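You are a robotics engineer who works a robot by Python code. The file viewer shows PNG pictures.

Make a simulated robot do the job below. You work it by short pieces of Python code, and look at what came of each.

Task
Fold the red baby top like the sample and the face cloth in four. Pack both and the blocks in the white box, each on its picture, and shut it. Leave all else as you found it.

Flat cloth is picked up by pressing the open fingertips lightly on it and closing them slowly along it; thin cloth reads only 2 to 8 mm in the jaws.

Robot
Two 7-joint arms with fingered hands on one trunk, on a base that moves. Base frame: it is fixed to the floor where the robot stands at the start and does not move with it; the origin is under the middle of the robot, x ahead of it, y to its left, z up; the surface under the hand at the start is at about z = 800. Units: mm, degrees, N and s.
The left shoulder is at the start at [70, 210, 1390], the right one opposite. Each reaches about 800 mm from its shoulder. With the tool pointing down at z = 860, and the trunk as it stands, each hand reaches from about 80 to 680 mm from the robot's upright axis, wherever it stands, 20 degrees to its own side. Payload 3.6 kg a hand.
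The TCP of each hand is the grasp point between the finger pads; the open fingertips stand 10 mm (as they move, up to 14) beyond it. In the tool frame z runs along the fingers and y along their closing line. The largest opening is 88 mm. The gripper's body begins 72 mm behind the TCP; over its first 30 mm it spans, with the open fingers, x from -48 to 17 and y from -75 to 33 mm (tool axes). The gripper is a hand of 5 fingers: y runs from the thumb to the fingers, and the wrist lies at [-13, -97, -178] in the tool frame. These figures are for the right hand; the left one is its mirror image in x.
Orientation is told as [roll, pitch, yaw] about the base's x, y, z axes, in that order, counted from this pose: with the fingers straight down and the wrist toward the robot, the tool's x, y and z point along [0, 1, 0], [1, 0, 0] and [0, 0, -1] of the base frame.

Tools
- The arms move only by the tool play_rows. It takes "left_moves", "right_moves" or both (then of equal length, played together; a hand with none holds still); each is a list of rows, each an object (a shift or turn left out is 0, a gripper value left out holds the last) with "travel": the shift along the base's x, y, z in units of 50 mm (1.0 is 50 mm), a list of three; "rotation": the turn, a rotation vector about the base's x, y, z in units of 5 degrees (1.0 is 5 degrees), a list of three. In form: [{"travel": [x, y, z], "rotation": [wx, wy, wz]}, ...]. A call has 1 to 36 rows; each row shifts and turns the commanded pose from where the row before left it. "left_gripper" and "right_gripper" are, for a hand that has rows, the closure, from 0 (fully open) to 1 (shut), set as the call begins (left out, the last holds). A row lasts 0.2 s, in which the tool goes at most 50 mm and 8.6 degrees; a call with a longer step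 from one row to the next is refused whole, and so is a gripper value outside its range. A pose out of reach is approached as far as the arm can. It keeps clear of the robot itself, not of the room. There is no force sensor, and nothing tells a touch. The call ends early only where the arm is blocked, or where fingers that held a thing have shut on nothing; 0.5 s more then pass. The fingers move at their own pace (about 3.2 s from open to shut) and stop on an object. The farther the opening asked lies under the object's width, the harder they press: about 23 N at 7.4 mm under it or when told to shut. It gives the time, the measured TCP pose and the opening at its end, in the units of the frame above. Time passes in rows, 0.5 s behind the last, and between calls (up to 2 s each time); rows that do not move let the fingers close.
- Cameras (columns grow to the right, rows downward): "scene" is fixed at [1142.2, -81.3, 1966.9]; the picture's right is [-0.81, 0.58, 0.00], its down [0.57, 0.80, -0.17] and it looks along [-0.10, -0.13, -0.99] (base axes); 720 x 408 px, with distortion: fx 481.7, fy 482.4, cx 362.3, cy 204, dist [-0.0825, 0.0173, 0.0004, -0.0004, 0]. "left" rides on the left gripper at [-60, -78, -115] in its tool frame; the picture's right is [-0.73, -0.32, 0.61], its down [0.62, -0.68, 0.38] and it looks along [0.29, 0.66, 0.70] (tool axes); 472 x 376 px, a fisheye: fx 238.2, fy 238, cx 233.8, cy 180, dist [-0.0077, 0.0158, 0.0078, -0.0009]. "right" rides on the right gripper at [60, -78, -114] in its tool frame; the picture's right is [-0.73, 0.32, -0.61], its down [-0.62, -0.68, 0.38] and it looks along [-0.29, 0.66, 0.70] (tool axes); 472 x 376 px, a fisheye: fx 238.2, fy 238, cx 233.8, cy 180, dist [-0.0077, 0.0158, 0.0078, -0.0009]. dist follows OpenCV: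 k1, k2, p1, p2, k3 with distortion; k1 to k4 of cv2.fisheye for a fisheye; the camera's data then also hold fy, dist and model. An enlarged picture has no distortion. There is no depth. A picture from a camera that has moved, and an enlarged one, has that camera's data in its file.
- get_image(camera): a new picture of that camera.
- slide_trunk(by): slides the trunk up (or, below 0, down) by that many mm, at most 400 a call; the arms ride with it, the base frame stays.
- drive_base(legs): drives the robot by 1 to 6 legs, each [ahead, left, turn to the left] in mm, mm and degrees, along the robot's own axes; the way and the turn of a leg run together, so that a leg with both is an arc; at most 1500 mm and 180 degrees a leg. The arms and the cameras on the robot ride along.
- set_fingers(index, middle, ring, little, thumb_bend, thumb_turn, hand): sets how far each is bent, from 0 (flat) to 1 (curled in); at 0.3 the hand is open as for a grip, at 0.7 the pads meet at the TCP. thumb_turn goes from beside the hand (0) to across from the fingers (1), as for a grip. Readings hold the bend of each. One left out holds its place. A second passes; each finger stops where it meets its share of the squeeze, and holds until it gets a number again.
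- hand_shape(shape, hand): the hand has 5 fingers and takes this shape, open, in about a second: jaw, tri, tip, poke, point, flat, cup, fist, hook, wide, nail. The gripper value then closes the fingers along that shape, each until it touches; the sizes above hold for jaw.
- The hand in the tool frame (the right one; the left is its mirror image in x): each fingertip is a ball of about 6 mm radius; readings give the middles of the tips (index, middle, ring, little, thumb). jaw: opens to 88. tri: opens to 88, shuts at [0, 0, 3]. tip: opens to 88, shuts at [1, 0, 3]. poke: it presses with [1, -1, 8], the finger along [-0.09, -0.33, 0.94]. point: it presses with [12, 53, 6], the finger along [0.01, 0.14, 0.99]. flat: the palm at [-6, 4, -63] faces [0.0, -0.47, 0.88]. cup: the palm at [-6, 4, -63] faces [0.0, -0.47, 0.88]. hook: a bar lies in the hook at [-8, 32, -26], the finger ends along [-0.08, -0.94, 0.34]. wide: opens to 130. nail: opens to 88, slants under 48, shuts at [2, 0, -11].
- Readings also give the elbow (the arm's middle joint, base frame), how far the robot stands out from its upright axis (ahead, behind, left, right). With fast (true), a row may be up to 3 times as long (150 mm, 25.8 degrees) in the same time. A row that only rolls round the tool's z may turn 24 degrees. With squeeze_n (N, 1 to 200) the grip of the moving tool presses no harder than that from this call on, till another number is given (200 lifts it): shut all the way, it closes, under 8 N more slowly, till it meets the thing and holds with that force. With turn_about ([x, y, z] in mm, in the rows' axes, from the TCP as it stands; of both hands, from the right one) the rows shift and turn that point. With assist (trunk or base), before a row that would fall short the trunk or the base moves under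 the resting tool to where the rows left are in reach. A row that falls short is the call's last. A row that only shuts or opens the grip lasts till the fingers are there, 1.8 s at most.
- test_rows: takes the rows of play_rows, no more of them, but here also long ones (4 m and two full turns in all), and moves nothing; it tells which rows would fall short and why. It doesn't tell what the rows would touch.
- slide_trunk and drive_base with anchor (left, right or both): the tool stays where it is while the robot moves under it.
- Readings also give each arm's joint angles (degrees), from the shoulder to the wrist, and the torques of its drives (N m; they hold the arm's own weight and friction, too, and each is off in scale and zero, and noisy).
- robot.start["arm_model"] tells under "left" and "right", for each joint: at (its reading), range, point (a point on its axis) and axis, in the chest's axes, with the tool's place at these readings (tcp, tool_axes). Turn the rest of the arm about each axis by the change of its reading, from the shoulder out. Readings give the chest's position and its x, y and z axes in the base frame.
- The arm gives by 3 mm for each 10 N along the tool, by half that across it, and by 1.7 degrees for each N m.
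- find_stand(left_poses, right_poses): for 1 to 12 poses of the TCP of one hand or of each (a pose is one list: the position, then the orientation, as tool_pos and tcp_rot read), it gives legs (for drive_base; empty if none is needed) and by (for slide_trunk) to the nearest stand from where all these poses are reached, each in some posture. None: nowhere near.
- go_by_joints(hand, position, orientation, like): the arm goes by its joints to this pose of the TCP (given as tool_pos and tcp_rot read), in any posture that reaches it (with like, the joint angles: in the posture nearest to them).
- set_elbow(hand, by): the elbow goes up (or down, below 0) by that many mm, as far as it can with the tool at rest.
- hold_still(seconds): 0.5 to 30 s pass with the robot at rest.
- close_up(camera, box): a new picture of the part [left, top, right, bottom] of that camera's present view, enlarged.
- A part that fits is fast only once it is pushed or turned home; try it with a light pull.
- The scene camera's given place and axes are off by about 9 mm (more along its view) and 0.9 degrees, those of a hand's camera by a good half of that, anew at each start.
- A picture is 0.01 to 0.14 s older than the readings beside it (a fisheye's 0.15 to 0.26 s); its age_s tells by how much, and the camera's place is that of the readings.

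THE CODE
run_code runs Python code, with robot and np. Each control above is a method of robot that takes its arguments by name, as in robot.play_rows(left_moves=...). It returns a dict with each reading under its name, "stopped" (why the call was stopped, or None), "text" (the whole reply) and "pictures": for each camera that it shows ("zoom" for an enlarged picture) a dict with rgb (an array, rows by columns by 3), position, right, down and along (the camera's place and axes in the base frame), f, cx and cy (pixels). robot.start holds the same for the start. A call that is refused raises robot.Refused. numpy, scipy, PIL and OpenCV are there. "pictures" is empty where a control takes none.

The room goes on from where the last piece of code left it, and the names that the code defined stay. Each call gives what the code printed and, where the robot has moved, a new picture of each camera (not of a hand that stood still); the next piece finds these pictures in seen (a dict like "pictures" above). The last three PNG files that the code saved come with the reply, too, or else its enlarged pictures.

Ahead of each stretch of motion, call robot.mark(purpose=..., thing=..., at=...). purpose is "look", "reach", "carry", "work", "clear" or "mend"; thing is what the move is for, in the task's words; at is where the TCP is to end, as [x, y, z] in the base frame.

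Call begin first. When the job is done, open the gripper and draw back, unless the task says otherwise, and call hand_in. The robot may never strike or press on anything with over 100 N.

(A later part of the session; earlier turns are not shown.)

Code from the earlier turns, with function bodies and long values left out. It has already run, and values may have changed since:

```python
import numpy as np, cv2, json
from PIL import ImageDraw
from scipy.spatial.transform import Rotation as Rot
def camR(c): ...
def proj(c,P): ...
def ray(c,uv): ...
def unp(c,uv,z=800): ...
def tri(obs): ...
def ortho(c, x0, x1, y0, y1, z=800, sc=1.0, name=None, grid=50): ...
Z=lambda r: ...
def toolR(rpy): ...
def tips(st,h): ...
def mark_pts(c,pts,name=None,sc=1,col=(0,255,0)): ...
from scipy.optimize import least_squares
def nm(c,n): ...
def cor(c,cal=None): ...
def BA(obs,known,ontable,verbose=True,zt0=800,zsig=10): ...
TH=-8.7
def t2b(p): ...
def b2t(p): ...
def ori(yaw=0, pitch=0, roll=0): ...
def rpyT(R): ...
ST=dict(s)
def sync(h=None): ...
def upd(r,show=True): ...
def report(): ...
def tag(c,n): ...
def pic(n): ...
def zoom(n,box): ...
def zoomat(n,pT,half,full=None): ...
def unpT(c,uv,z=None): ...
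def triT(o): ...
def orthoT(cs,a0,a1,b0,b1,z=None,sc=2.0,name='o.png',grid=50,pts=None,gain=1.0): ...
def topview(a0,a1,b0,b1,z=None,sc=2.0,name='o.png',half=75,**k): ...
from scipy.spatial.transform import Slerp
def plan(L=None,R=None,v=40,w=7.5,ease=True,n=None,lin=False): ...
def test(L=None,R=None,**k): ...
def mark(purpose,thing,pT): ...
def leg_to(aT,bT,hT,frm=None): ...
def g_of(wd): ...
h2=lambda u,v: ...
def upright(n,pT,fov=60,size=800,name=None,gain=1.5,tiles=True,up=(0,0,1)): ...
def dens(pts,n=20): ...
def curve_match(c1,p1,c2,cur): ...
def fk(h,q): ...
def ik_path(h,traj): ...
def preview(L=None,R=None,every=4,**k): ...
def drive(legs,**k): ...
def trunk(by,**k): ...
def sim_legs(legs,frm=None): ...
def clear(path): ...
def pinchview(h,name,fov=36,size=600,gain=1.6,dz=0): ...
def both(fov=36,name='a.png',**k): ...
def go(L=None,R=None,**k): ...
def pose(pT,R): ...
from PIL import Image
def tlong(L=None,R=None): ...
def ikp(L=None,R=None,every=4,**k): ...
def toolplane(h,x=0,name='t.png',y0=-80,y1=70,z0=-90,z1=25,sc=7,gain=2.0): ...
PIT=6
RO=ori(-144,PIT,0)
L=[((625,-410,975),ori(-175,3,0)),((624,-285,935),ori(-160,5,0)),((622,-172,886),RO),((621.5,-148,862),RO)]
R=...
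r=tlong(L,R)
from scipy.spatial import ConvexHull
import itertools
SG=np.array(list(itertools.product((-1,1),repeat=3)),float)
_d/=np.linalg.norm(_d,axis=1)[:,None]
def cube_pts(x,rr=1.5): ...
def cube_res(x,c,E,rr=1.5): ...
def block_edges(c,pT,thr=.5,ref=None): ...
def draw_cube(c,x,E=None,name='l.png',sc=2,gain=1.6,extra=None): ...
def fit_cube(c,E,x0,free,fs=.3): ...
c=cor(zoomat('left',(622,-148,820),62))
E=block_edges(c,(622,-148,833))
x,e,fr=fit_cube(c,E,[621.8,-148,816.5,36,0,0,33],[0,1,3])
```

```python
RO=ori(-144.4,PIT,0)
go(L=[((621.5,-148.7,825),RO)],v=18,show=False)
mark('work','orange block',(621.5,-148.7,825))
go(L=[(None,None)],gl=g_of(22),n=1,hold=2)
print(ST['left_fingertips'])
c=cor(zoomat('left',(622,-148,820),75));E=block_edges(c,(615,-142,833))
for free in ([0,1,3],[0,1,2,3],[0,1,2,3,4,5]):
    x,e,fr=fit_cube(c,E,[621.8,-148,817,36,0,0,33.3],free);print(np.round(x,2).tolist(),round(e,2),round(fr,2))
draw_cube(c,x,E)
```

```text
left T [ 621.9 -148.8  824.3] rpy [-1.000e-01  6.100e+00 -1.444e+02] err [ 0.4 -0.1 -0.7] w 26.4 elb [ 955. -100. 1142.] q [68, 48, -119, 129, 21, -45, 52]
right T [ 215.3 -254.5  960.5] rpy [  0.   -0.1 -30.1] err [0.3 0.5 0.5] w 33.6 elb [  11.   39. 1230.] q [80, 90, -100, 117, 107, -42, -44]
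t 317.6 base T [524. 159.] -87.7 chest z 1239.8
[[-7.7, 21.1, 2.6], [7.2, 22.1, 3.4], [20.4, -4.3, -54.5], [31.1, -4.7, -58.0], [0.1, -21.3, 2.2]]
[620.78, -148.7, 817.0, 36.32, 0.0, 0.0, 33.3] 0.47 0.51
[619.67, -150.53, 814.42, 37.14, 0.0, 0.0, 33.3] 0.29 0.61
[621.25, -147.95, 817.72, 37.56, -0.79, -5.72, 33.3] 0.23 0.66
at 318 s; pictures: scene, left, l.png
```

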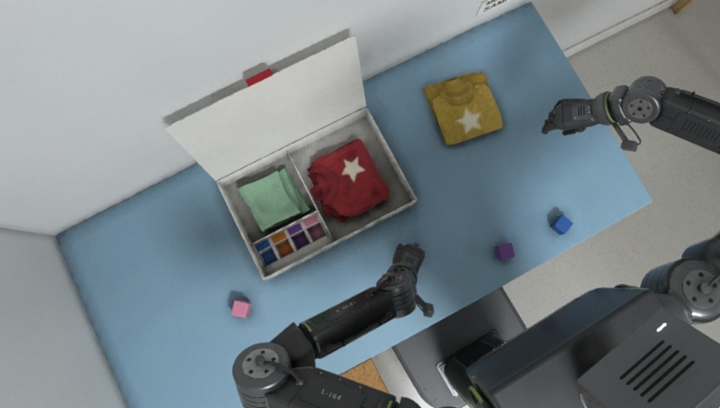

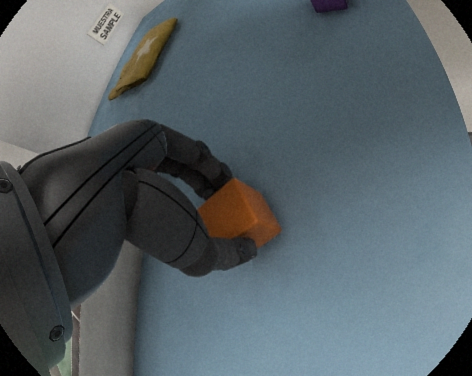

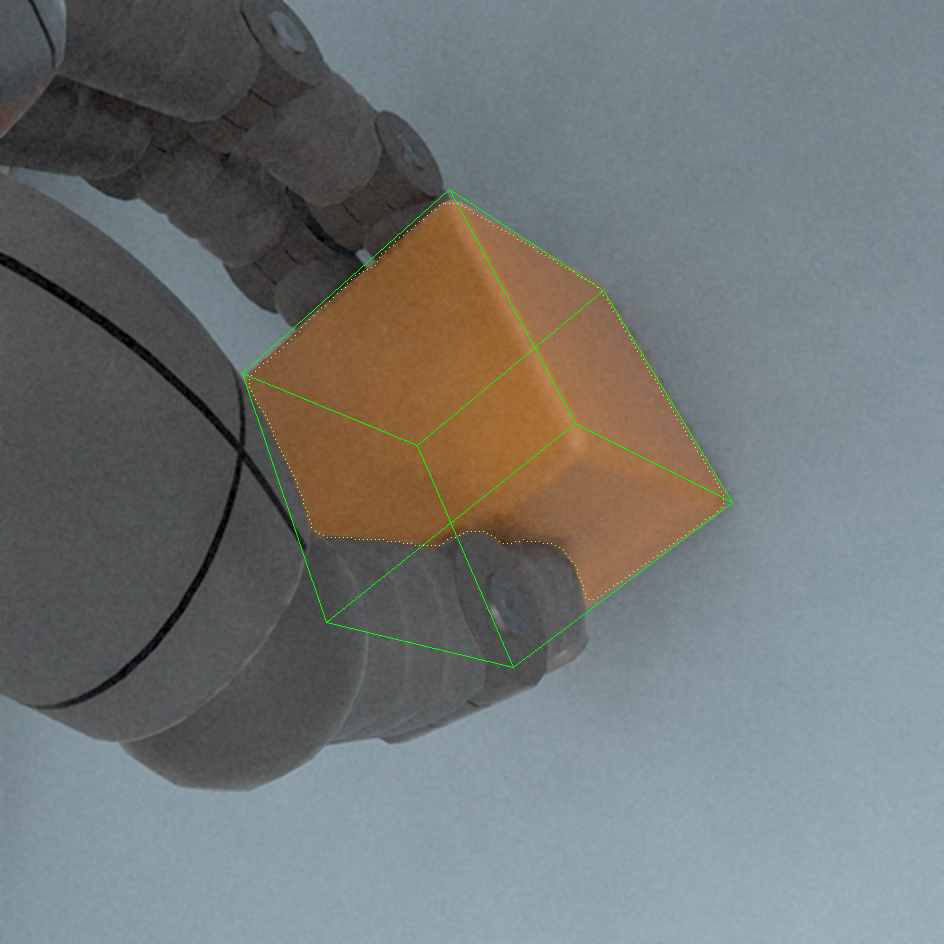

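```python
def held_fit(x0,frees=([0,1,3],[0,1,2,3],[0,1,3,4,5],[0,1,2,3,4,5]),thr=.5,ref=None,name='l.png',half=75,extra=None,show=-1):
    f=pic('left');x0=np.array(x0,float);c=cor(zoomat('left',x0[:3],half,f))
    Rt=toolR(ST['left_tcp_rot']);seed=b2t(np.array(ST['left_tool_pos'])+Rt@[-5,3,-8])
    E=block_edges(c,seed,thr,ref)
    Pw=np.array([unp(c,e,x0[2]) for e in E]);raw=proj(cor(f),Pw)
    keep=~(((raw[:,0]<216)&(raw[:,1]>210))|((raw[:,1]>231)&(raw[:,0]<261)));E=E[keep];out=[]
    for free in frees:
        x,e,fr=fit_cube(c,E,x0,free,.2);out.append(x);print(free,np.round(x,2).tolist(),round(e,2),round(fr,2))
    draw_cube(c,out[show],E,name,extra=extra);return out,c,E
o,c,E=held_fit([621.8,-148.5,817,36,0,0,33.3])
```

```text
[0, 1, 3] [620.74, -148.8, 817.0, 36.56, 0.0, 0.0, 33.3] 0.17 0.81
[0, 1, 2, 3] [622.52, -145.94, 821.36, 36.15, 0.0, 0.0, 33.3] 0.08 0.95
[0, 1, 3, 4, 5] [621.07, -148.49, 817.0, 37.61, 0.07, -7.75, 33.3] 0.15 0.99
[0, 1, 2, 3, 4, 5] [621.9, -146.91, 819.6, 36.89, -0.37, -3.41, 33.3] 0.07 1.0
at 318 s; pictures: l.png
```

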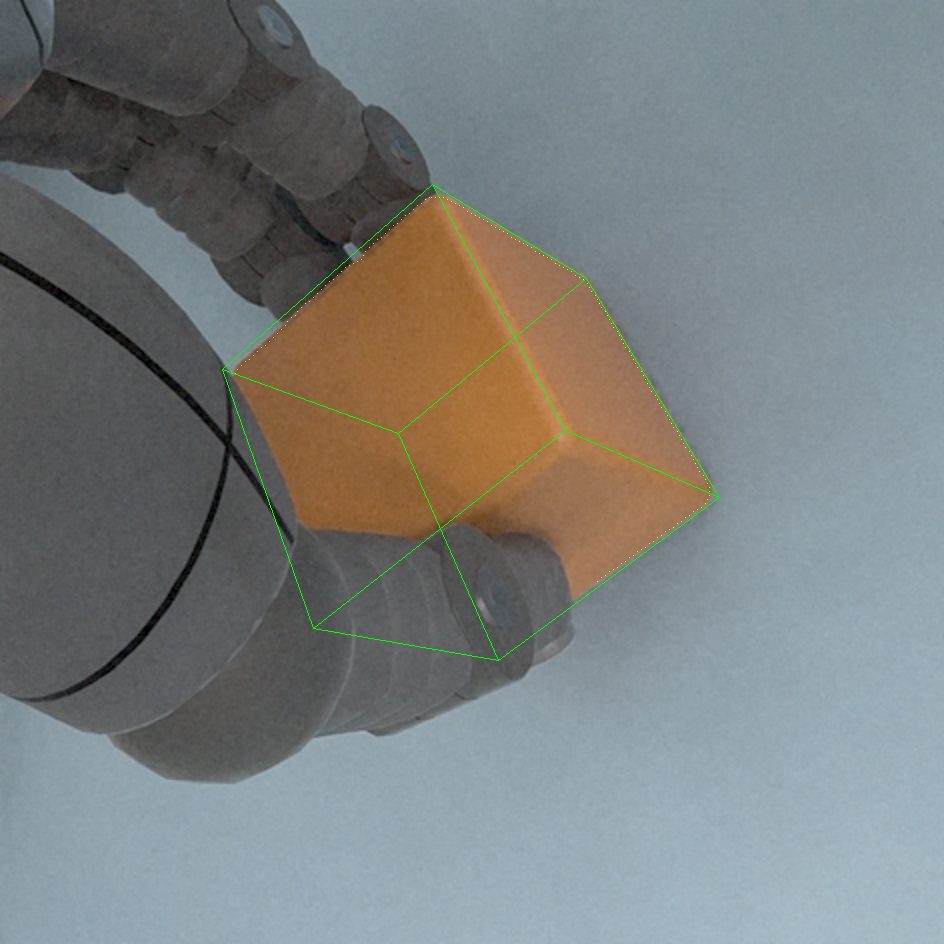

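```python
RP=ori(-90.6,PIT,0)
mark('carry','orange block',(863.5,-317.5,848))
L=[((626,-152,862),RO),((735,-225,905),ori(-120,PIT,0)),((845,-305,900),ori(-93,PIT,0)),((863.5,-317.5,876),RP),((863.5,-317.5,861),RP)]
r=tlong(L)
if 'every row' in r['text']:
    go(L,v=36)
    fL=pic('left');csL=[fL]+[zoomat('left',(a,-325,831),62,fL) for a in (790,830,870,905)]
    orthoT(csL,745,945,-370,-265,831,6,'o.png',grid=10,gain=1.6)
    o,c,E=held_fit([863.5,-317.5,854,0,0,0,33.3],ref=(.333,.333,.333),thr=.5)
```

```text
every row is in reach
left fingertips at the last pose, as now bent (base frame): [[1225.0, -255.0, 856.0], [1238.0, -257.0, 856.0], [1255.0, -240.0, 915.0], [1265.0, -242.0, 919.0], [1238.0, -215.0, 861.0]]
left T [ 863.8 -317.4  861.2] rpy [  0.2   6.1 -90.7] err [0.3 0.1 0.2] w 27.4 elb [1015.  -31. 1203.] q [80, 68, -114, 106, 44, -39, 61]
right T [ 216.2 -254.5  960.3] rpy [  0.    0.  -30.1] err [1.2 0.5 0.3] w 33.6 elb [  11.   39. 1229.] q [80, 90, -100, 117, 107, -43, -44]
t 321.3 base T [524. 159.] -87.7 chest z 1238.3
[0, 1, 3] [859.94, -317.81, 854.0, 0.61, 0.0, 0.0, 33.3] 1.62 0.34
[0, 1, 2, 3] [858.79, -314.56, 858.42, 0.75, 0.0, 0.0, 33.3] 0.83 0.46
[0, 1, 3, 4, 5] [856.83, -317.02, 854.0, 2.33, 4.85, -15.42, 33.3] 1.02 0.4
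[0, 1, 2, 3, 4, 5] [850.72, -303.85, 876.92, 4.16, -20.04, -13.57, 33.3] 0.88 0.37
at 321 s; pictures: scene, left, o.png, l.png
```

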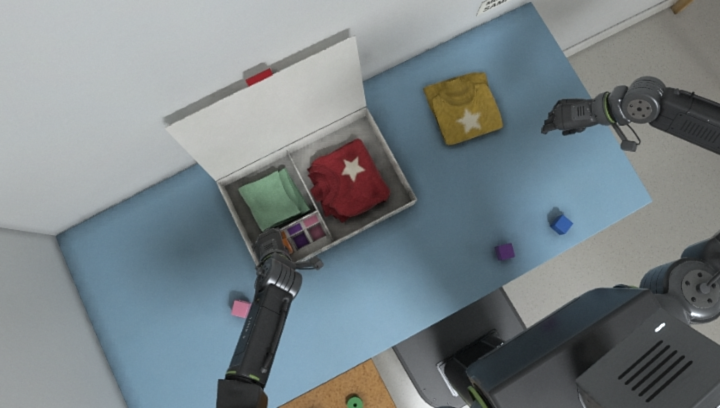

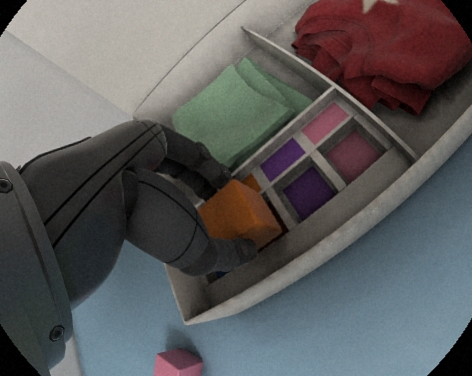

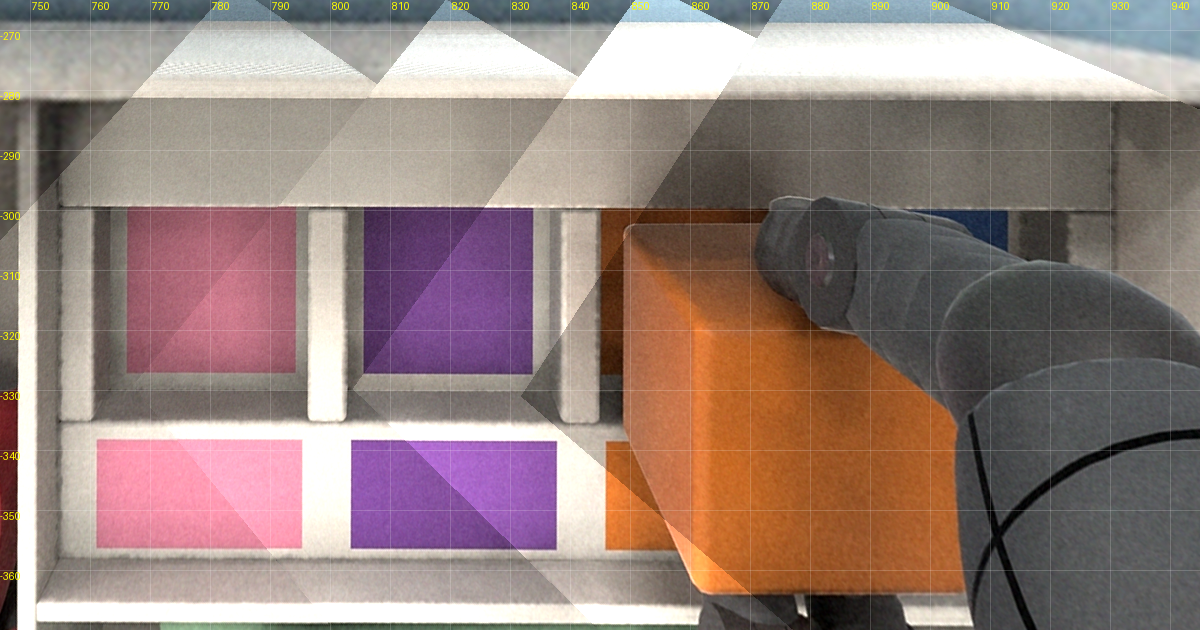

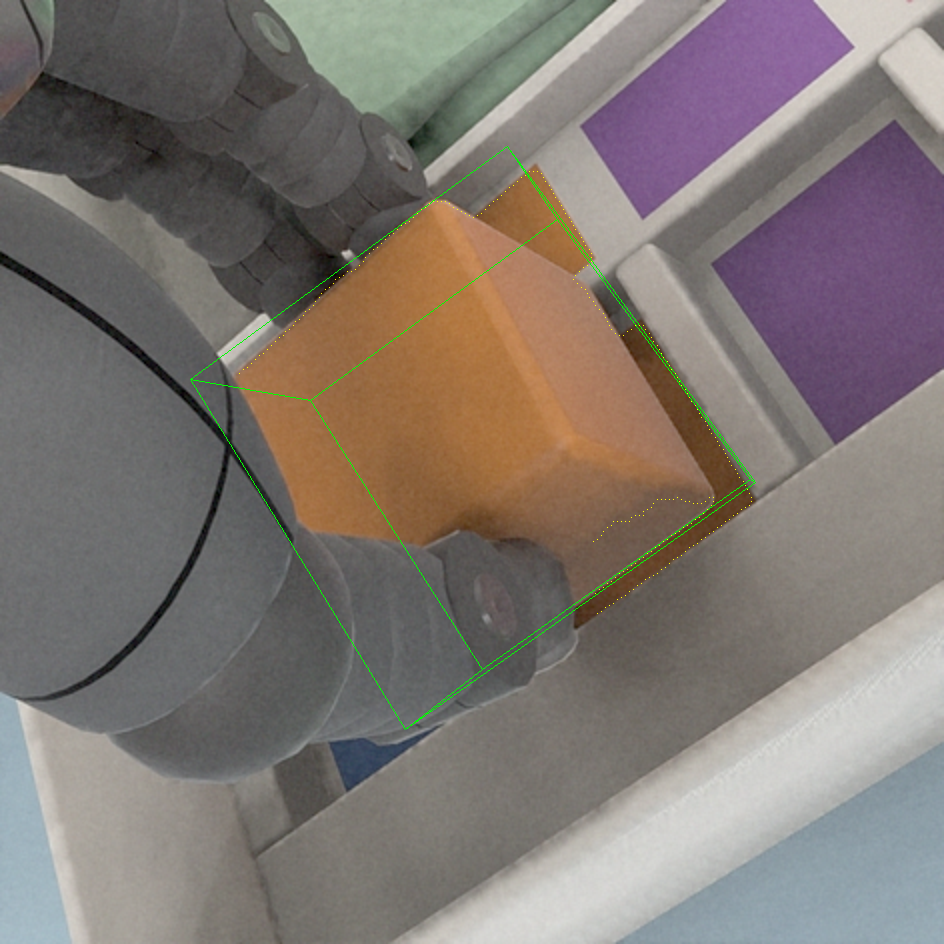

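```python
go(L=[((862.9,-318.4,858),RP),((862.9,-318.4,848),RP)],v=5,ease=False)
print(ST['left_fingertips'])
fL=pic('left');csL=[fL]+[zoomat('left',(a,-325,831),70,fL) for a in (800,860)]
orthoT(csL,745,945,-370,-265,831,6,'o.png',grid=10,gain=1.6)
```

```text
left T [ 863.9 -318.6  848.8] rpy [  0.1   6.1 -90.7] err [ 1.  -0.2  0.8] w 27.4 elb [1013.  -35. 1197.] q [78, 66, -114, 104, 43, -38, 62]
right T [ 216.2 -254.6  960.2] rpy [  0.    0.  -30.1] err [1.2 0.4 0.2] w 33.6 elb [  11.   39. 1229.] q [80, 90, -100, 117, 107, -43, -44]
t 322.4 base T [524. 159.] -87.7 chest z 1238.3
[[-6.8, 21.1, 2.8], [8.2, 19.8, 2.3], [21.1, -4.3, -55.4], [31.0, -3.3, -59.1], [0.1, -21.3, 2.2]]
at 322 s; pictures: scene, left, o.png
```

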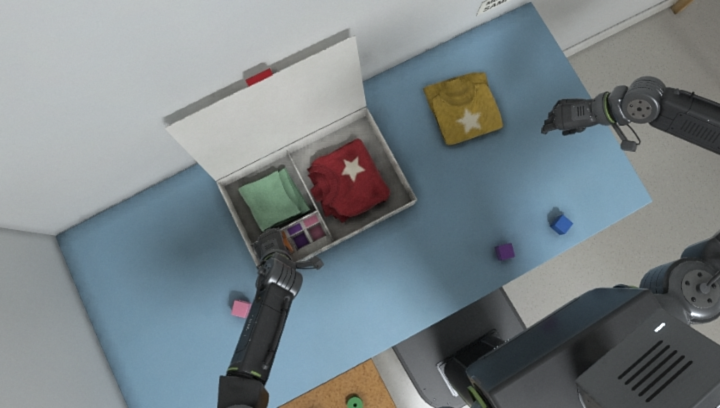

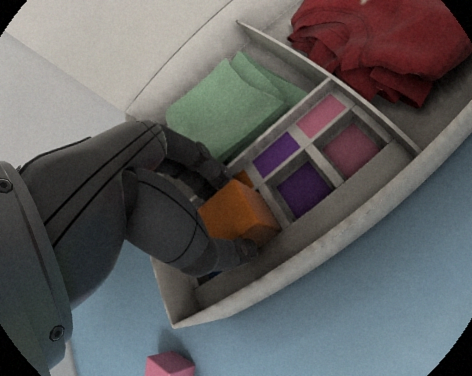

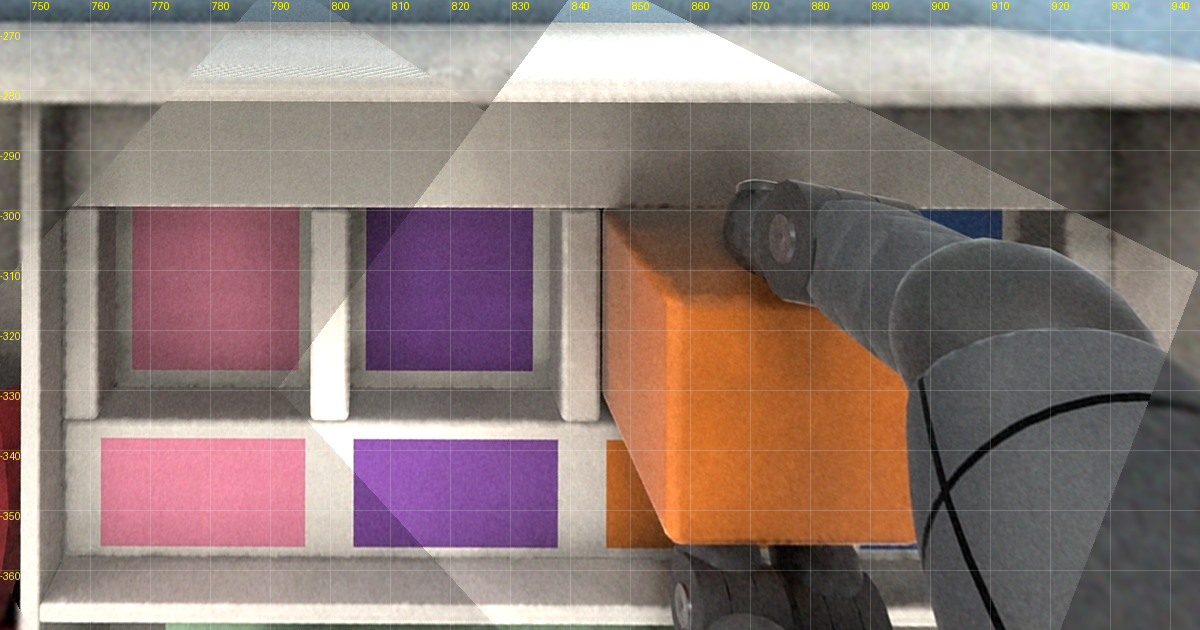

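```python
mark('clear','orange block',(864,-318,890))
go(L=[(None,None)],gl=g_of(42),n=1,hold=1,show=False)
for yw in (-42,-132):
    RK=ori(yw,PIT,0)
    L=[((863.5,-318.4,872),RP),((880,-310,900),ori(-90+(yw+90)*.1,PIT,0)),((975,-258,900),ori(-90+(yw+90)*.8,PIT,0)),((1018,-239.4,862),RK)]
    ikp(L,v=36,every=3)
```

```text
left 3 q [  83.   75. -111.  111.   46.  -48.   66.] elb [1029.    2. 1216.] wr [ 893. -223. 1087.] 0.0
left 6 q [  83.   82. -112.  113.   42.  -55.   83.] elb [1039.   41. 1220.] wr [ 926. -194. 1087.] 0.0
left 9 q [  79.   84. -115.  106.   39.  -53.   95.] elb [1040.   52. 1216.] wr [ 969. -178. 1049.] 0.0
left 3 q [  85.   76. -112.  107.   60.  -37.   35.] elb [1031.    8. 1218.] wr [ 918. -228. 1087.] 0.0
left 6 q [  85.   85. -113.   99.  100.  -34.  -26.] elb [1041.   54. 1223.] wr [1010. -204. 1087.] 0.0
left 9 q [  81.   83. -116.   83.  130.  -37.  -71.] elb [1040.   47. 1216.] wr [1079. -190. 1049.] 0.0
at 324 s; pictures: scene, left
```

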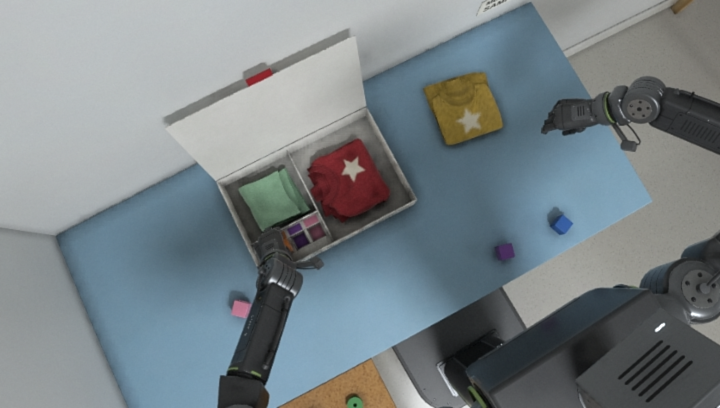

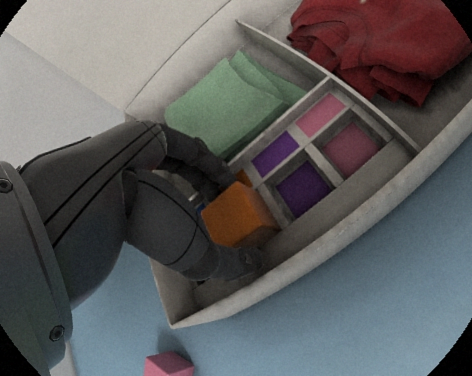

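```python
RK=ori(-42,PIT,0)
mark('reach','pink block',(1018,-239.4,825))
L=[((863.5,-318.4,874),RP),((885,-308,900),ori(-84,PIT,0)),((980,-256,898),ori(-50,PIT,0)),((1017,-239.6,862),RK)]
go(L,v=36)
c=cor(zoomat('left',(1018,-239.4,820),62));E=block_edges(c,(1018,-239.4,833))
for free in ([0,1,3,6],[0,1,2,3]):
    x,e,fr=fit_cube(c,E,[1018,-239.4,817,-42,0,0,33.3],free);print(x.round(2).tolist(),round(e,2),round(fr,2))
draw_cube(c,x,E)
fS=pic('scene');orthoT([fS]+[zoomat('scene',(a,-320,825),45,fS) for a in (785,845,905)],745,945,-370,-265,854,6,'o.png',grid=10,gain=1.5)
```

```text
left T [1017.9 -239.7  862.1] rpy [  0.    6.1 -41.9] err [ 0.9 -0.1  0.1] w 41.8 elb [1042.   54. 1214.] q [75, 84, -110, 107, 39, -53, 94]
right T [ 216.5 -254.7  960.6] rpy [  0.    0.  -30.1] err [1.5 0.3 0.6] w 33.6 elb [  11.   38. 1229.] q [80, 90, -100, 117, 107, -43, -44]
t 326.6 base T [524. 159.] -87.7 chest z 1238.3
[1015.54, -241.01, 817.0, -41.11, 0.0, 0.0, 33.64] 0.08 0.89
[1014.64, -241.0, 818.72, -41.11, 0.0, 0.0, 33.3] 0.08 0.89
at 327 s; pictures: scene, left, l.png, o.png
```

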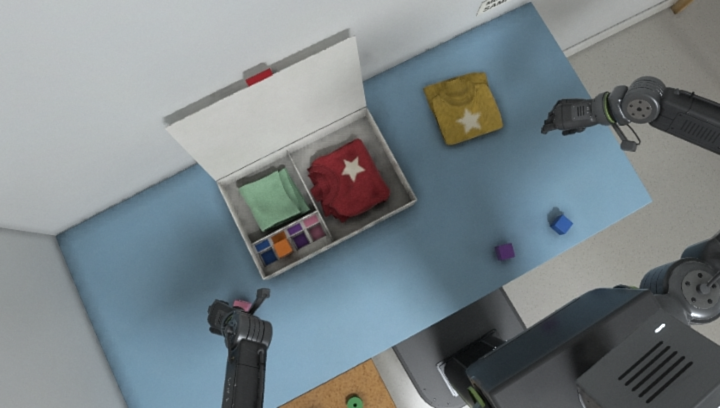

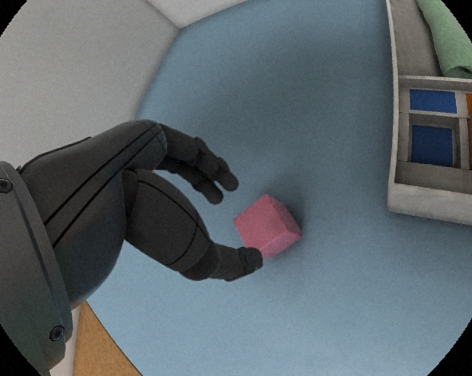

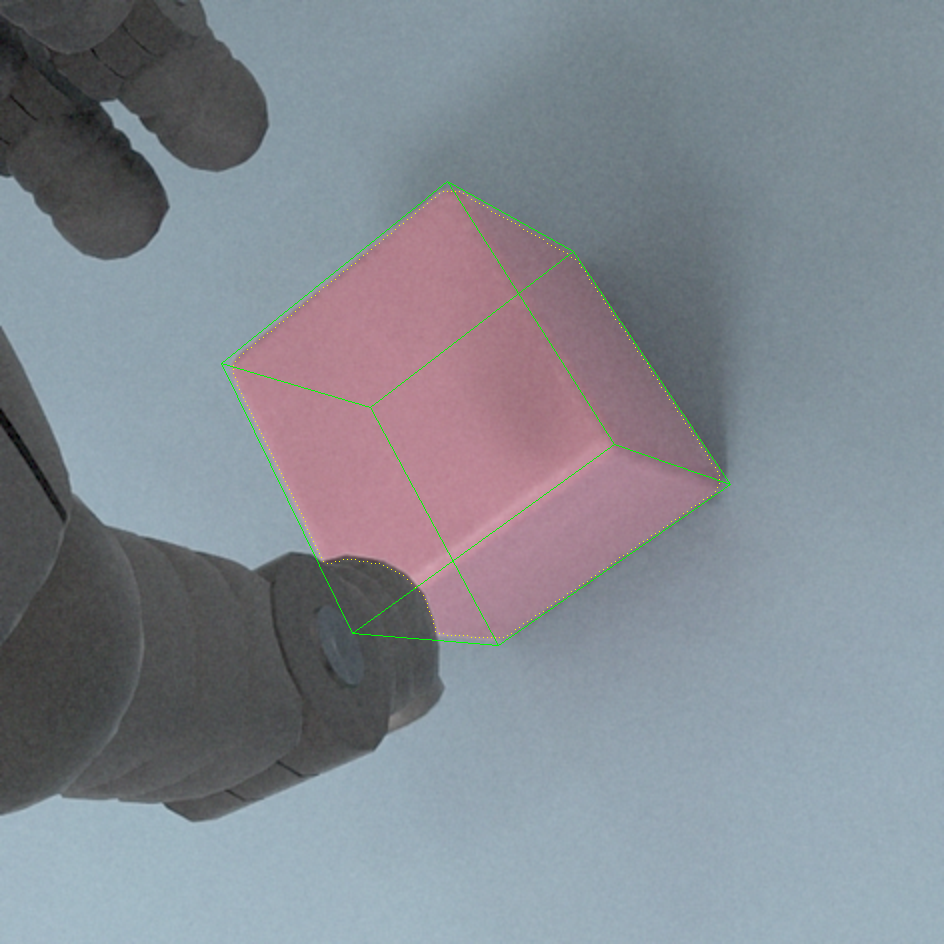

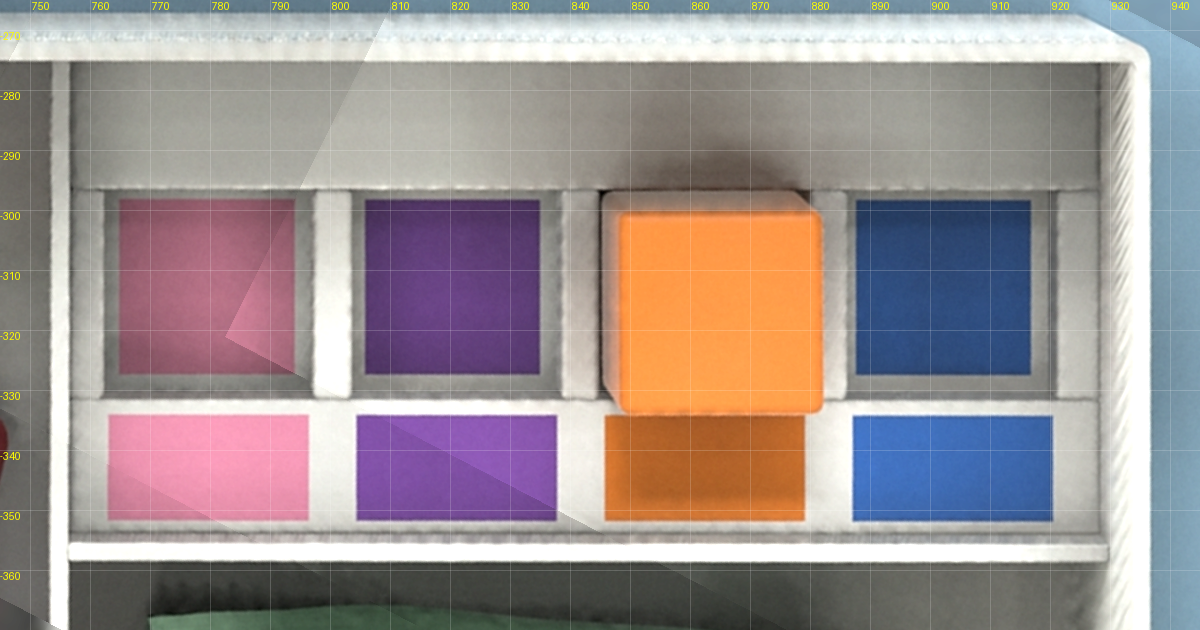

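```python
RK=ori(-41.2,PIT,0)
go(L=[((1015.0,-240.9,845),RK),((1015.0,-240.9,825),RK)],v=18)
mark('work','pink block',(1015,-240.9,825))
go(L=[(None,None)],gl=g_of(22),n=1,hold=1)
o,c,E=held_fit([1015.5,-241,817,-41,0,0,33.6],frees=([0,1,3],[0,1,2,3,4,5]),name='g.png')
def tray_view(a,name='o.png'):
    fL=pic('left');csL=[fL]+[zoomat('left',(aa,-322,831),70,fL) for aa in (a-60,a+10)]
    orthoT(csL,a-65,a+55,-370,-275,831,9,name,grid=5,gain=1.6);print('cam',b2t(cor(fL)['position']).round(1))
if 24<ST['left_gripper_width']<34:
    RP=ori(-90.6,PIT,0)
    mark('carry','pink block',(779,-318,848))
    L=[((1012,-242,866),RK),((950,-265,905),ori(-55,PIT,0)),((810,-310,902),ori(-86,PIT,0)),((779,-318,880),RP),((779,-318,860),RP)]
    r=tlong(L)
    if 'every row' in r['text']:
        go(L,v=36);tray_view(779)
```

```text
left T [1015.9 -240.8  825.4] rpy [  0.1   6.2 -41.4] err [0.9 0.1 0.4] w 41.8 elb [1036.   30. 1205.] q [75, 79, -117, 102, 35, -49, 102]
right T [ 216.6 -254.6  960.7] rpy [  0.    0.  -30.1] err [1.6 0.4 0.7] w 33.6 elb [  11.   38. 1230.] q [80, 90, -100, 117, 107, -42, -44]
t 327.9 base T [524. 159.] -87.7 chest z 1239.4
left T [1016.  -241.   825.4] rpy [  0.1   6.2 -41.4] err [ 1.  -0.1  0.4] w 25.8 elb [1036.   30. 1205.] q [75, 79, -117, 102, 35, -49, 102]
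right T [ 216.6 -254.7  960.7] rpy [  0.    0.  -30.1] err [1.6 0.3 0.7] w 33.6 elb [  11.   38. 1230.] q [80, 90, -100, 117, 107, -42, -44]
t 329.6 base T [524. 159.] -87.7 chest z 1239.4
[0, 1, 3] [1016.95, -241.87, 817.0, -40.87, 0.0, 0.0, 33.6] 0.24 0.66
[0, 1, 2, 3, 4, 5] [1015.86, -241.64, 818.8, -39.97, 0.13, 3.71, 33.6] 0.08 0.96
every row is in reach
left fingertips at the last pose, as now bent (base frame): [[1141.0, -242.0, 855.0], [1155.0, -245.0, 855.0], [1172.0, -226.0, 913.0], [1182.0, -228.0, 918.0], [1154.0, -203.0, 860.0]]
left T [ 779.3 -317.9  860.4] rpy [ -0.2   6.  -90.5] err [0.3 0.1 0.4] w 27.6 elb [ 990.  -74. 1190.] q [78, 58, -112, 111, 37, -49, 76]
right T [ 216.  -254.7  960.4] rpy [  0.    0.  -30.1] err [1.  0.3 0.4] w 33.6 elb [  11.   39. 1229.] q [81, 90, -100, 117, 107, -43, -44]
t 332.6 base T [524. 159.] -87.7 chest z 1238.1
cam [ 721.5 -251.   979.9]
at 333 s; pictures: scene, left, g.png, o.png
```

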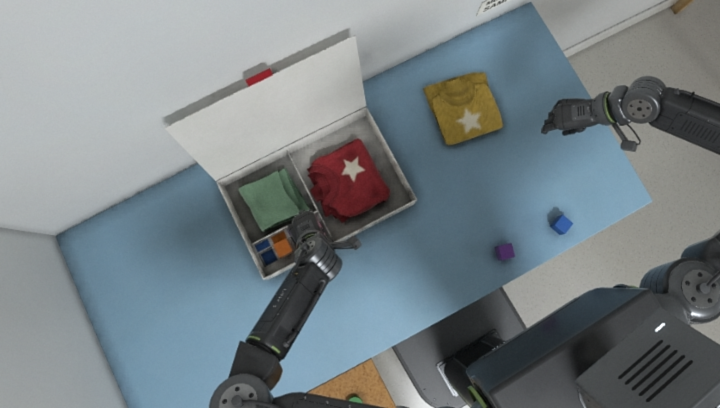

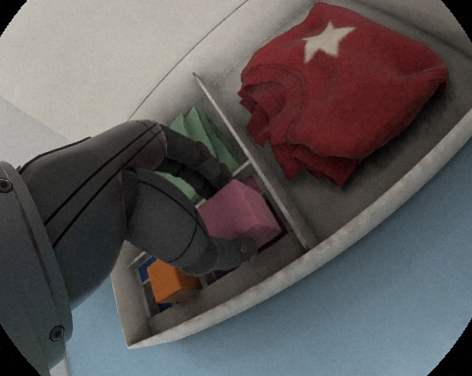

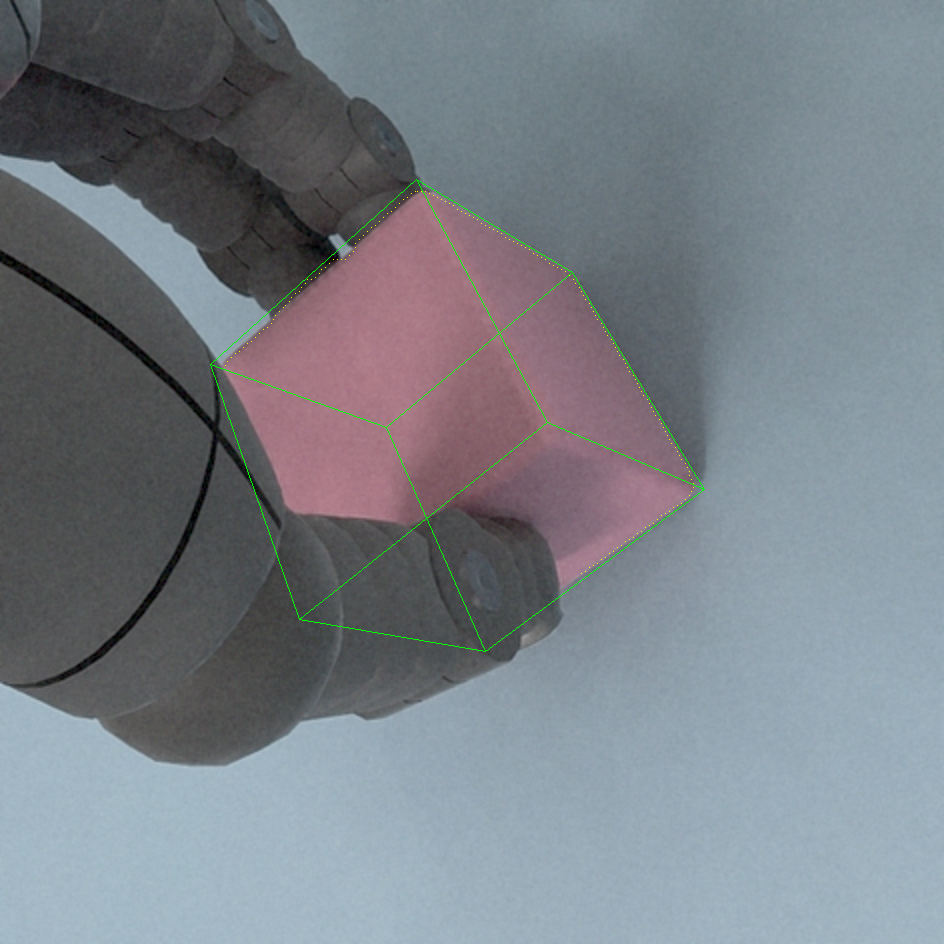

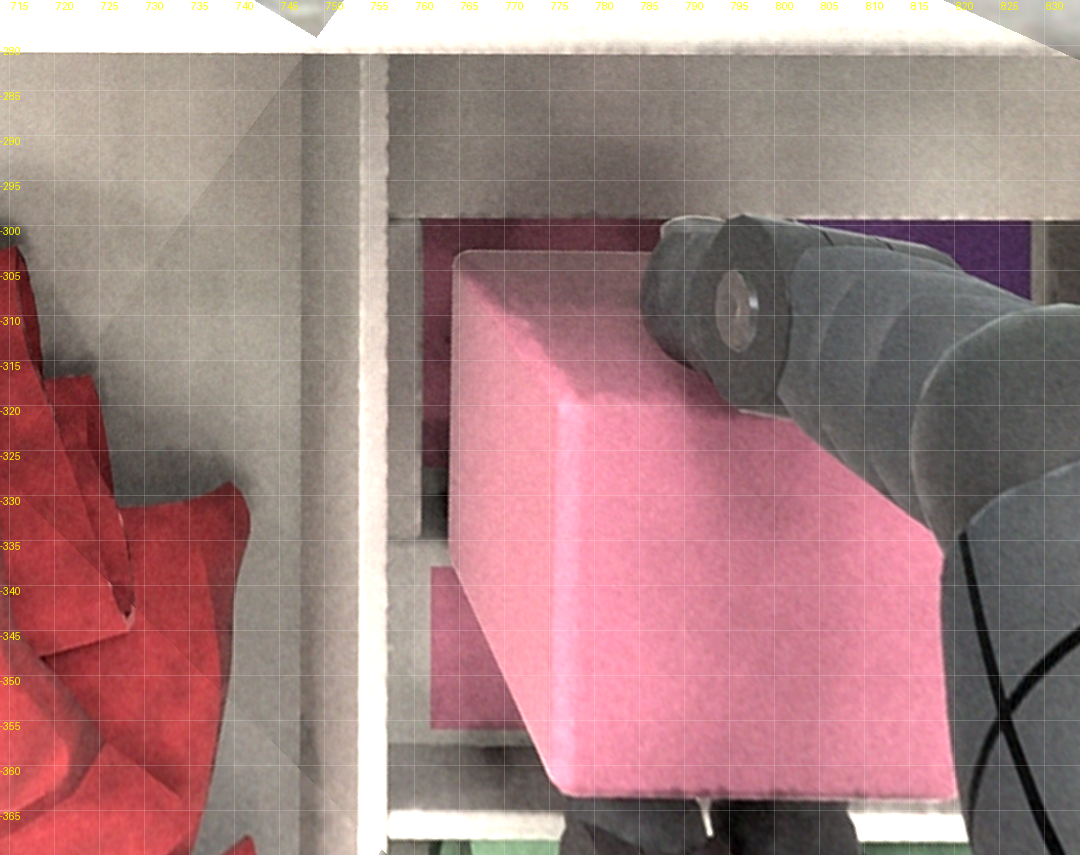

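```python
RP=ori(-90.2,PIT,0)
go(L=[((778.8,-317.6,857),RP),((778.8,-317.6,848.5),RP)],v=5,ease=False)
tray_view(779)
```

```text
left T [ 779.1 -317.8  849.1] rpy [ -0.2   6.  -90.5] err [ 0.3 -0.2  0.6] w 27.2 elb [ 988.  -75. 1184.] q [77, 57, -112, 109, 35, -48, 76]
right T [ 216.1 -254.7  960.5] rpy [  0.    0.  -30.1] err [1.1 0.3 0.5] w 33.6 elb [  11.   39. 1229.] q [81, 90, -100, 117, 107, -43, -44]
t 333.6 base T [524. 159.] -87.7 chest z 1238.1
cam [ 721.4 -250.9  968.6]
at 334 s; pictures: scene, left, o.png
```

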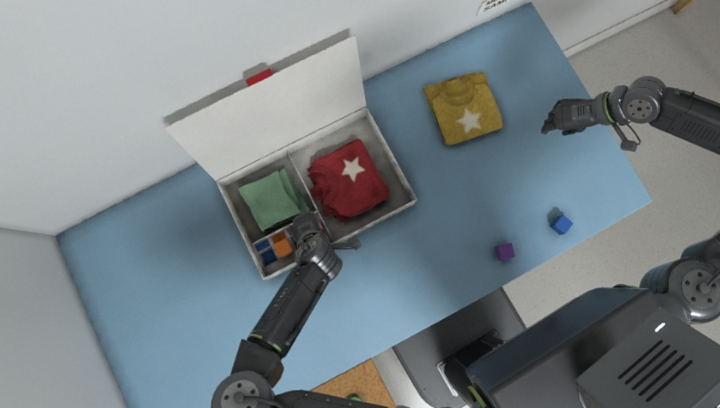

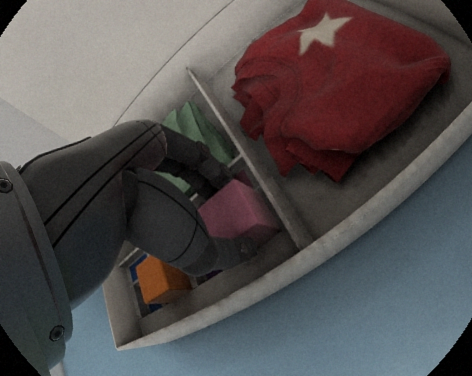

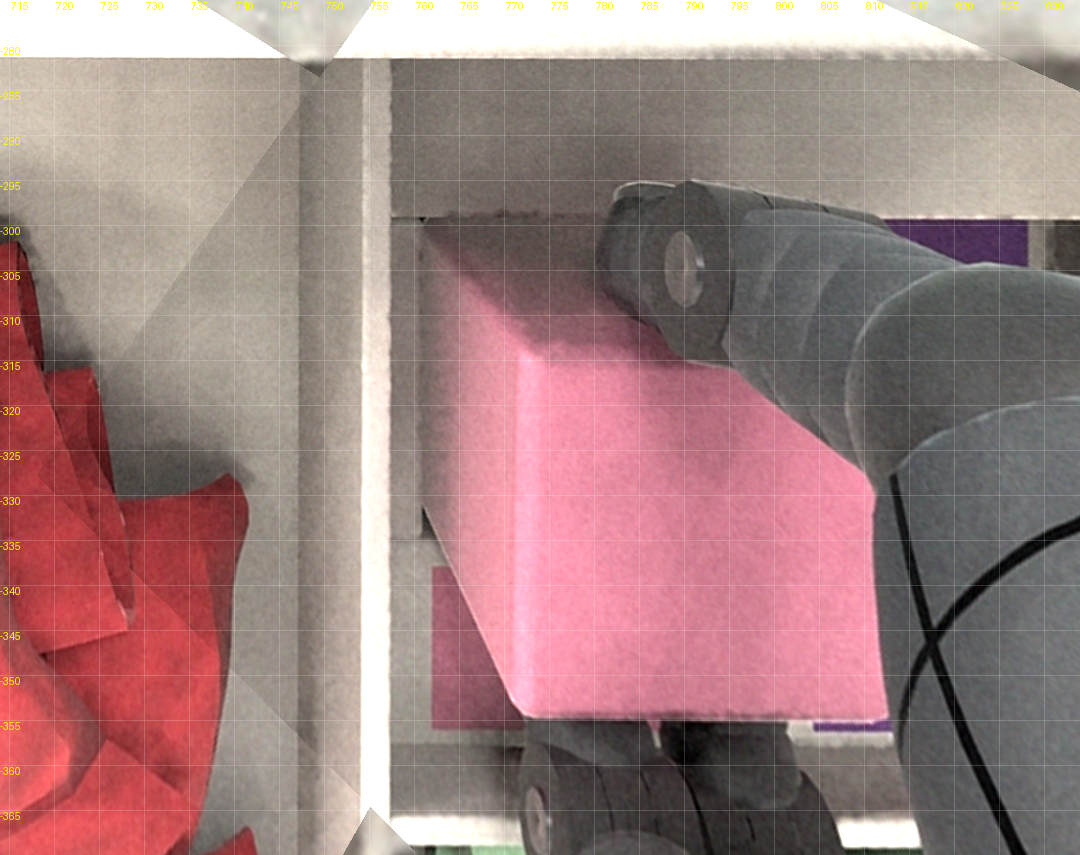

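```python
mark('clear','pink block',(770,-300,905))
go(L=[(None,None)],gl=g_of(42),n=1,hold=1,show=False)
go(L=[((779,-317.6,876),RP),((765,-290,910),ori(-94,PIT,0))],v=30)
def ik_at(h,stand,zc,wps,q0=None):
    sv={k:ST[k] for k in ('chest axes','chest position',h+'_joint angles')};x,y,hd=ST['robot x, y, heading']
    Rz=Rot.from_euler('z',stand[2]+TH-hd,degrees=True).as_matrix();cp=Rz@(np.array(sv['chest position'])-[x,y,0])+t2b([stand[0],stand[1],0]);cp[2]=zc
    try:
        ST['chest axes']=(np.array(sv['chest axes'])@Rz.T).tolist();ST['chest position']=cp.tolist()
        p,R,_,_=fk(h,ST[h+'_joint angles']);p=b2t(p)
        for pn,Rn in wps:
            n=15;P=np.linspace(p,pn,n);Q=Slerp([0,1],Rot.from_matrix([R,Rn]))(np.linspace(0,1,n));o=ik_path(h,(P,Q))
            ST[h+'_joint angles']=o[-1][0];print(np.round(pn).tolist(),'q',o[-1][0].astype(int).tolist(),'elb',o[-1][1],'wr',o[-1][2],'maxerr',max(k[3] for k in o));p,R=np.array(pn,float),Rn
    finally: ST.update(sv)
for st in ((335,165,-90),(320,170,-95)):
  for yp,yb in ((-104.5,-158.7),(-194.5,-68.7)):
    print(st,yp,yb)
    ik_at('left',st,1240,[((404.8,-68.6,862),ori(yp,6,0)),((404.8,-68.6,825),ori(yp,6,0)),((821,-318,900),ori(-90,6,0)),((821,-318,848),ori(-90,6,0)),((248.7,-59.5,862),ori(yb,6,0)),((248.7,-59.5,825),ori(yb,6,0)),((905,-318,900),ori(-90,6,0)),((905,-318,848),ori(-90,6,0)),((735,-582,1125),ori(-90,-38,0)),((735,-350,1060),ori(-90,-48,0)),((735,-258,868),ori(-90,-58,0))])
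```

```text
left T [ 764.9 -290.8  910.1] rpy [ -0.1   5.8 -93.9] err [-0.1 -0.8  0.1] w 41.8 elb [1004.  -56. 1211.] q [83, 63, -111, 122, 40, -55, 72]
right T [ 216.1 -254.8  960.4] rpy [  0.    0.  -30.1] err [1.1 0.2 0.4] w 33.6 elb [  11.   38. 1231.] q [80, 90, -100, 117, 107, -42, -44]
t 336.9 base T [524. 159.] -87.7 chest z 1240.2
(335, 165, -90) -104.5 -158.7
[405.0, -69.0, 862.0] q [65, 31, -127, 144, 7, -81, 111] elb [ 682. -148. 1106.] wr [ 437.   -0. 1046.] maxerr 62.2
[405.0, -69.0, 825.0] q [79, 11, -147, 139, 11, -81, 138] elb [ 587. -201. 1159.] wr [ 435.    3. 1014.] maxerr 61.6
[821, -318, 900] q [111, 77, -145, 89, 86, -25, 16] elb [ 839.    3. 1249.] wr [ 834. -240. 1087.] maxerr 12.9
[821, -318, 848] q [101, 70, -147, 83, 90, -14, 18] elb [ 827.  -30. 1239.] wr [ 834. -240. 1035.] maxerr 0.0
[249.0, -60.0, 862.0] q [75, 6, -122, 127, 26, -61, 74] elb [ 552. -201. 1147.] wr [ 326.  -43. 1049.] maxerr 0.0
[249.0, -60.0, 825.0] q [71, 6, -126, 121, 21, -58, 74] elb [ 551. -192. 1125.] wr [ 326.  -43. 1012.] maxerr 0.0
[905, -318, 900] q [106, 75, -145, 70, 126, -26, -25] elb [ 836.   -8. 1245.] wr [ 918. -240. 1087.] maxerr 0.0
[905, -318, 848] q [92, 69, -142, 63, 148, -20, -43] elb [ 824.  -36. 1222.] wr [ 918. -240. 1035.] maxerr 0.0
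[735, -582, 1125] q [101, 53, -116, 67, 23, -11, 83] elb [ 774. -111. 1266.] wr [ 748. -396. 1205.] maxerr 0.2
[735, -350, 1060] q [87, 95, -114, 121, -43, -34, 126] elb [ 853.   92. 1228.] wr [ 748. -153. 1107.] maxerr 0.0
[735, -258, 868] q [57, 70, -133, 97, -74, -81, 159] elb [8.260e+02 1.000e+00 1.156e+03] wr [748. -55. 880.] maxerr 21.4
(335, 165, -90) -194.5 -68.7
[405.0, -69.0, 862.0] q [76, 45, -123, 136, 53, -39, -5] elb [ 743. -131. 1167.] wr [ 477. -100. 1049.] maxerr 0.0
[405.0, -69.0, 825.0] q [72, 43, -125, 130, 48, -35, -5] elb [ 734. -131. 1148.] wr [ 477. -100. 1012.] maxerr 0.0
[821, -318, 900] q [91, 80, -120, 89, 82, -31, 15] elb [ 843.   16. 1228.] wr [ 834. -240. 1087.] maxerr 0.0
[821, -318, 848] q [85, 75, -124, 83, 83, -21, 16] elb [ 834.   -9. 1215.] wr [ 834. -240. 1035.] maxerr 0.0
[249.0, -60.0, 862.0] q [87, -23, -127, 114, 65, -81, 170] elb [ 403. -179. 1210.] wr [2.37e+02 1.00e+00 1.05e+03] maxerr 62.9
[249.0, -60.0, 825.0] q [80, -23, -132, 109, 59, -81, 169] elb [ 405. -173. 1174.] wr [ 238.    4. 1011.] maxerr 31.9
[905, -318, 900] q [107, 74, -146, 70, 127, -26, -26] elb [ 836.   -8. 1246.] wr [ 918. -240. 1087.] maxerr 9.4
[905, -318, 848] q [93, 68, -143, 63, 149, -20, -43] elb [ 824.  -37. 1223.] wr [ 918. -240. 1035.] maxerr 0.0
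[735, -582, 1125] q [101, 53, -116, 67, 23, -11, 83] elb [ 774. -111. 1266.] wr [ 748. -396. 1205.] maxerr 0.2
[735, -350, 1060] q [87, 95, -114, 121, -43, -34, 126] elb [ 853.   92. 1228.] wr [ 748. -153. 1107.] maxerr 0.0
[735, -258, 868] q [57, 70, -133, 97, -74, -81, 159] elb [8.260e+02 1.000e+00 1.156e+03] wr [748. -55. 880.] maxerr 21.4
(320, 170, -95) -104.5 -158.7
[405.0, -69.0, 862.0] q [60, 41, -126, 144, 1, -81, 109] elb [ 687. -141. 1103.] wr [ 436.   -7. 1034.] maxerr 48.2
[405.0, -69.0, 825.0] q [54, 41, -125, 141, -3, -81, 107] elb [ 690. -125. 1083.] wr [ 437.    5. 1014.] maxerr 55.5
[821, -318, 900] q [85, 88, -113, 88, 87, -31, 7] elb [ 824.   17. 1226.] wr [ 834. -240. 1087.] maxerr 13.7
[821, -318, 848] q [79, 82, -118, 81, 91, -21, 6] elb [ 816.  -10. 1214.] wr [ 834. -240. 1035.] maxerr 0.0
[249.0, -60.0, 862.0] q [64, 19, -114, 131, 22, -68, 63] elb [ 575. -188. 1098.] wr [ 326.  -43. 1049.] maxerr 0.0
[249.0, -60.0, 825.0] q [61, 19, -117, 126, 18, -64, 63] elb [ 575. -179. 1082.] wr [ 326.  -43. 1012.] maxerr 0.0
[905, -318, 900] q [87, 84, -119, 67, 119, -32, -27] elb [ 8.190e+02 -1.000e+00  1.224e+03] wr [ 918. -240. 1087.] maxerr 0.0
[905, -318, 848] q [78, 78, -122, 59, 140, -25, -42] elb [ 808.  -30. 1207.] wr [ 918. -240. 1035.] maxerr 0.0
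[735, -582, 1125] q [96, 63, -106, 68, 39, -11, 60] elb [ 767. -107. 1249.] wr [ 748. -396. 1205.] maxerr 0.0
[735, -350, 1060] q [77, 103, -106, 120, -50, -32, 134] elb [ 830.   94. 1241.] wr [ 748. -153. 1107.] maxerr 0.0
[735, -258, 868] q [50, 76, -128, 95, -75, -81, 163] elb [ 807.   -9. 1163.] wr [748. -55. 880.] maxerr 31.5
(320, 170, -95) -194.5 -68.7
[405.0, -69.0, 862.0] q [76, 54, -125, 138, 50, -37, -6] elb [ 740. -128. 1175.] wr [ 477. -100. 1049.] maxerr 0.0
[405.0, -69.0, 825.0] q [71, 51, -127, 133, 45, -34, -5] elb [ 729. -133. 1157.] wr [ 477. -100. 1012.] maxerr 0.0
[821, -318, 900] q [91, 88, -120, 88, 87, -30, 8] elb [ 824.   17. 1227.] wr [ 834. -240. 1087.] maxerr 0.0
[821, -318, 848] q [85, 82, -125, 81, 92, -20, 6] elb [ 816.  -12. 1218.] wr [ 834. -240. 1035.] maxerr 0.0
[249.0, -60.0, 862.0] q [91, -23, -130, 119, 66, -81, 172] elb [ 359. -181. 1228.] wr [ 233.   14. 1050.] maxerr 71.7
[249.0, -60.0, 825.0] q [84, -23, -135, 114, 61, -81, 172] elb [ 361. -178. 1193.] wr [ 234.   15. 1012.] maxerr 23.9
[905, -318, 900] q [106, 83, -142, 67, 126, -29, -30] elb [ 818.   -8. 1234.] wr [ 918. -240. 1087.] maxerr 25.6
[905, -318, 848] q [91, 75, -143, 59, 156, -22, -52] elb [ 804.  -43. 1219.] wr [ 918. -240. 1035.] maxerr 0.0
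[735, -582, 1125] q [103, 61, -119, 68, 25, -9, 80] elb [ 763. -110. 1266.] wr [ 748. -396. 1205.] maxerr 0.0
[735, -350, 1060] q [90, 104, -117, 120, -48, -29, 130] elb [ 830.  101. 1227.] wr [ 748. -153. 1107.] maxerr 0.0
[735, -258, 868] q [56, 74, -137, 96, -73, -81, 163] elb [ 805.  -19. 1165.] wr [748. -53. 880.] maxerr 43.9
at 337 s; pictures: scene, left
```

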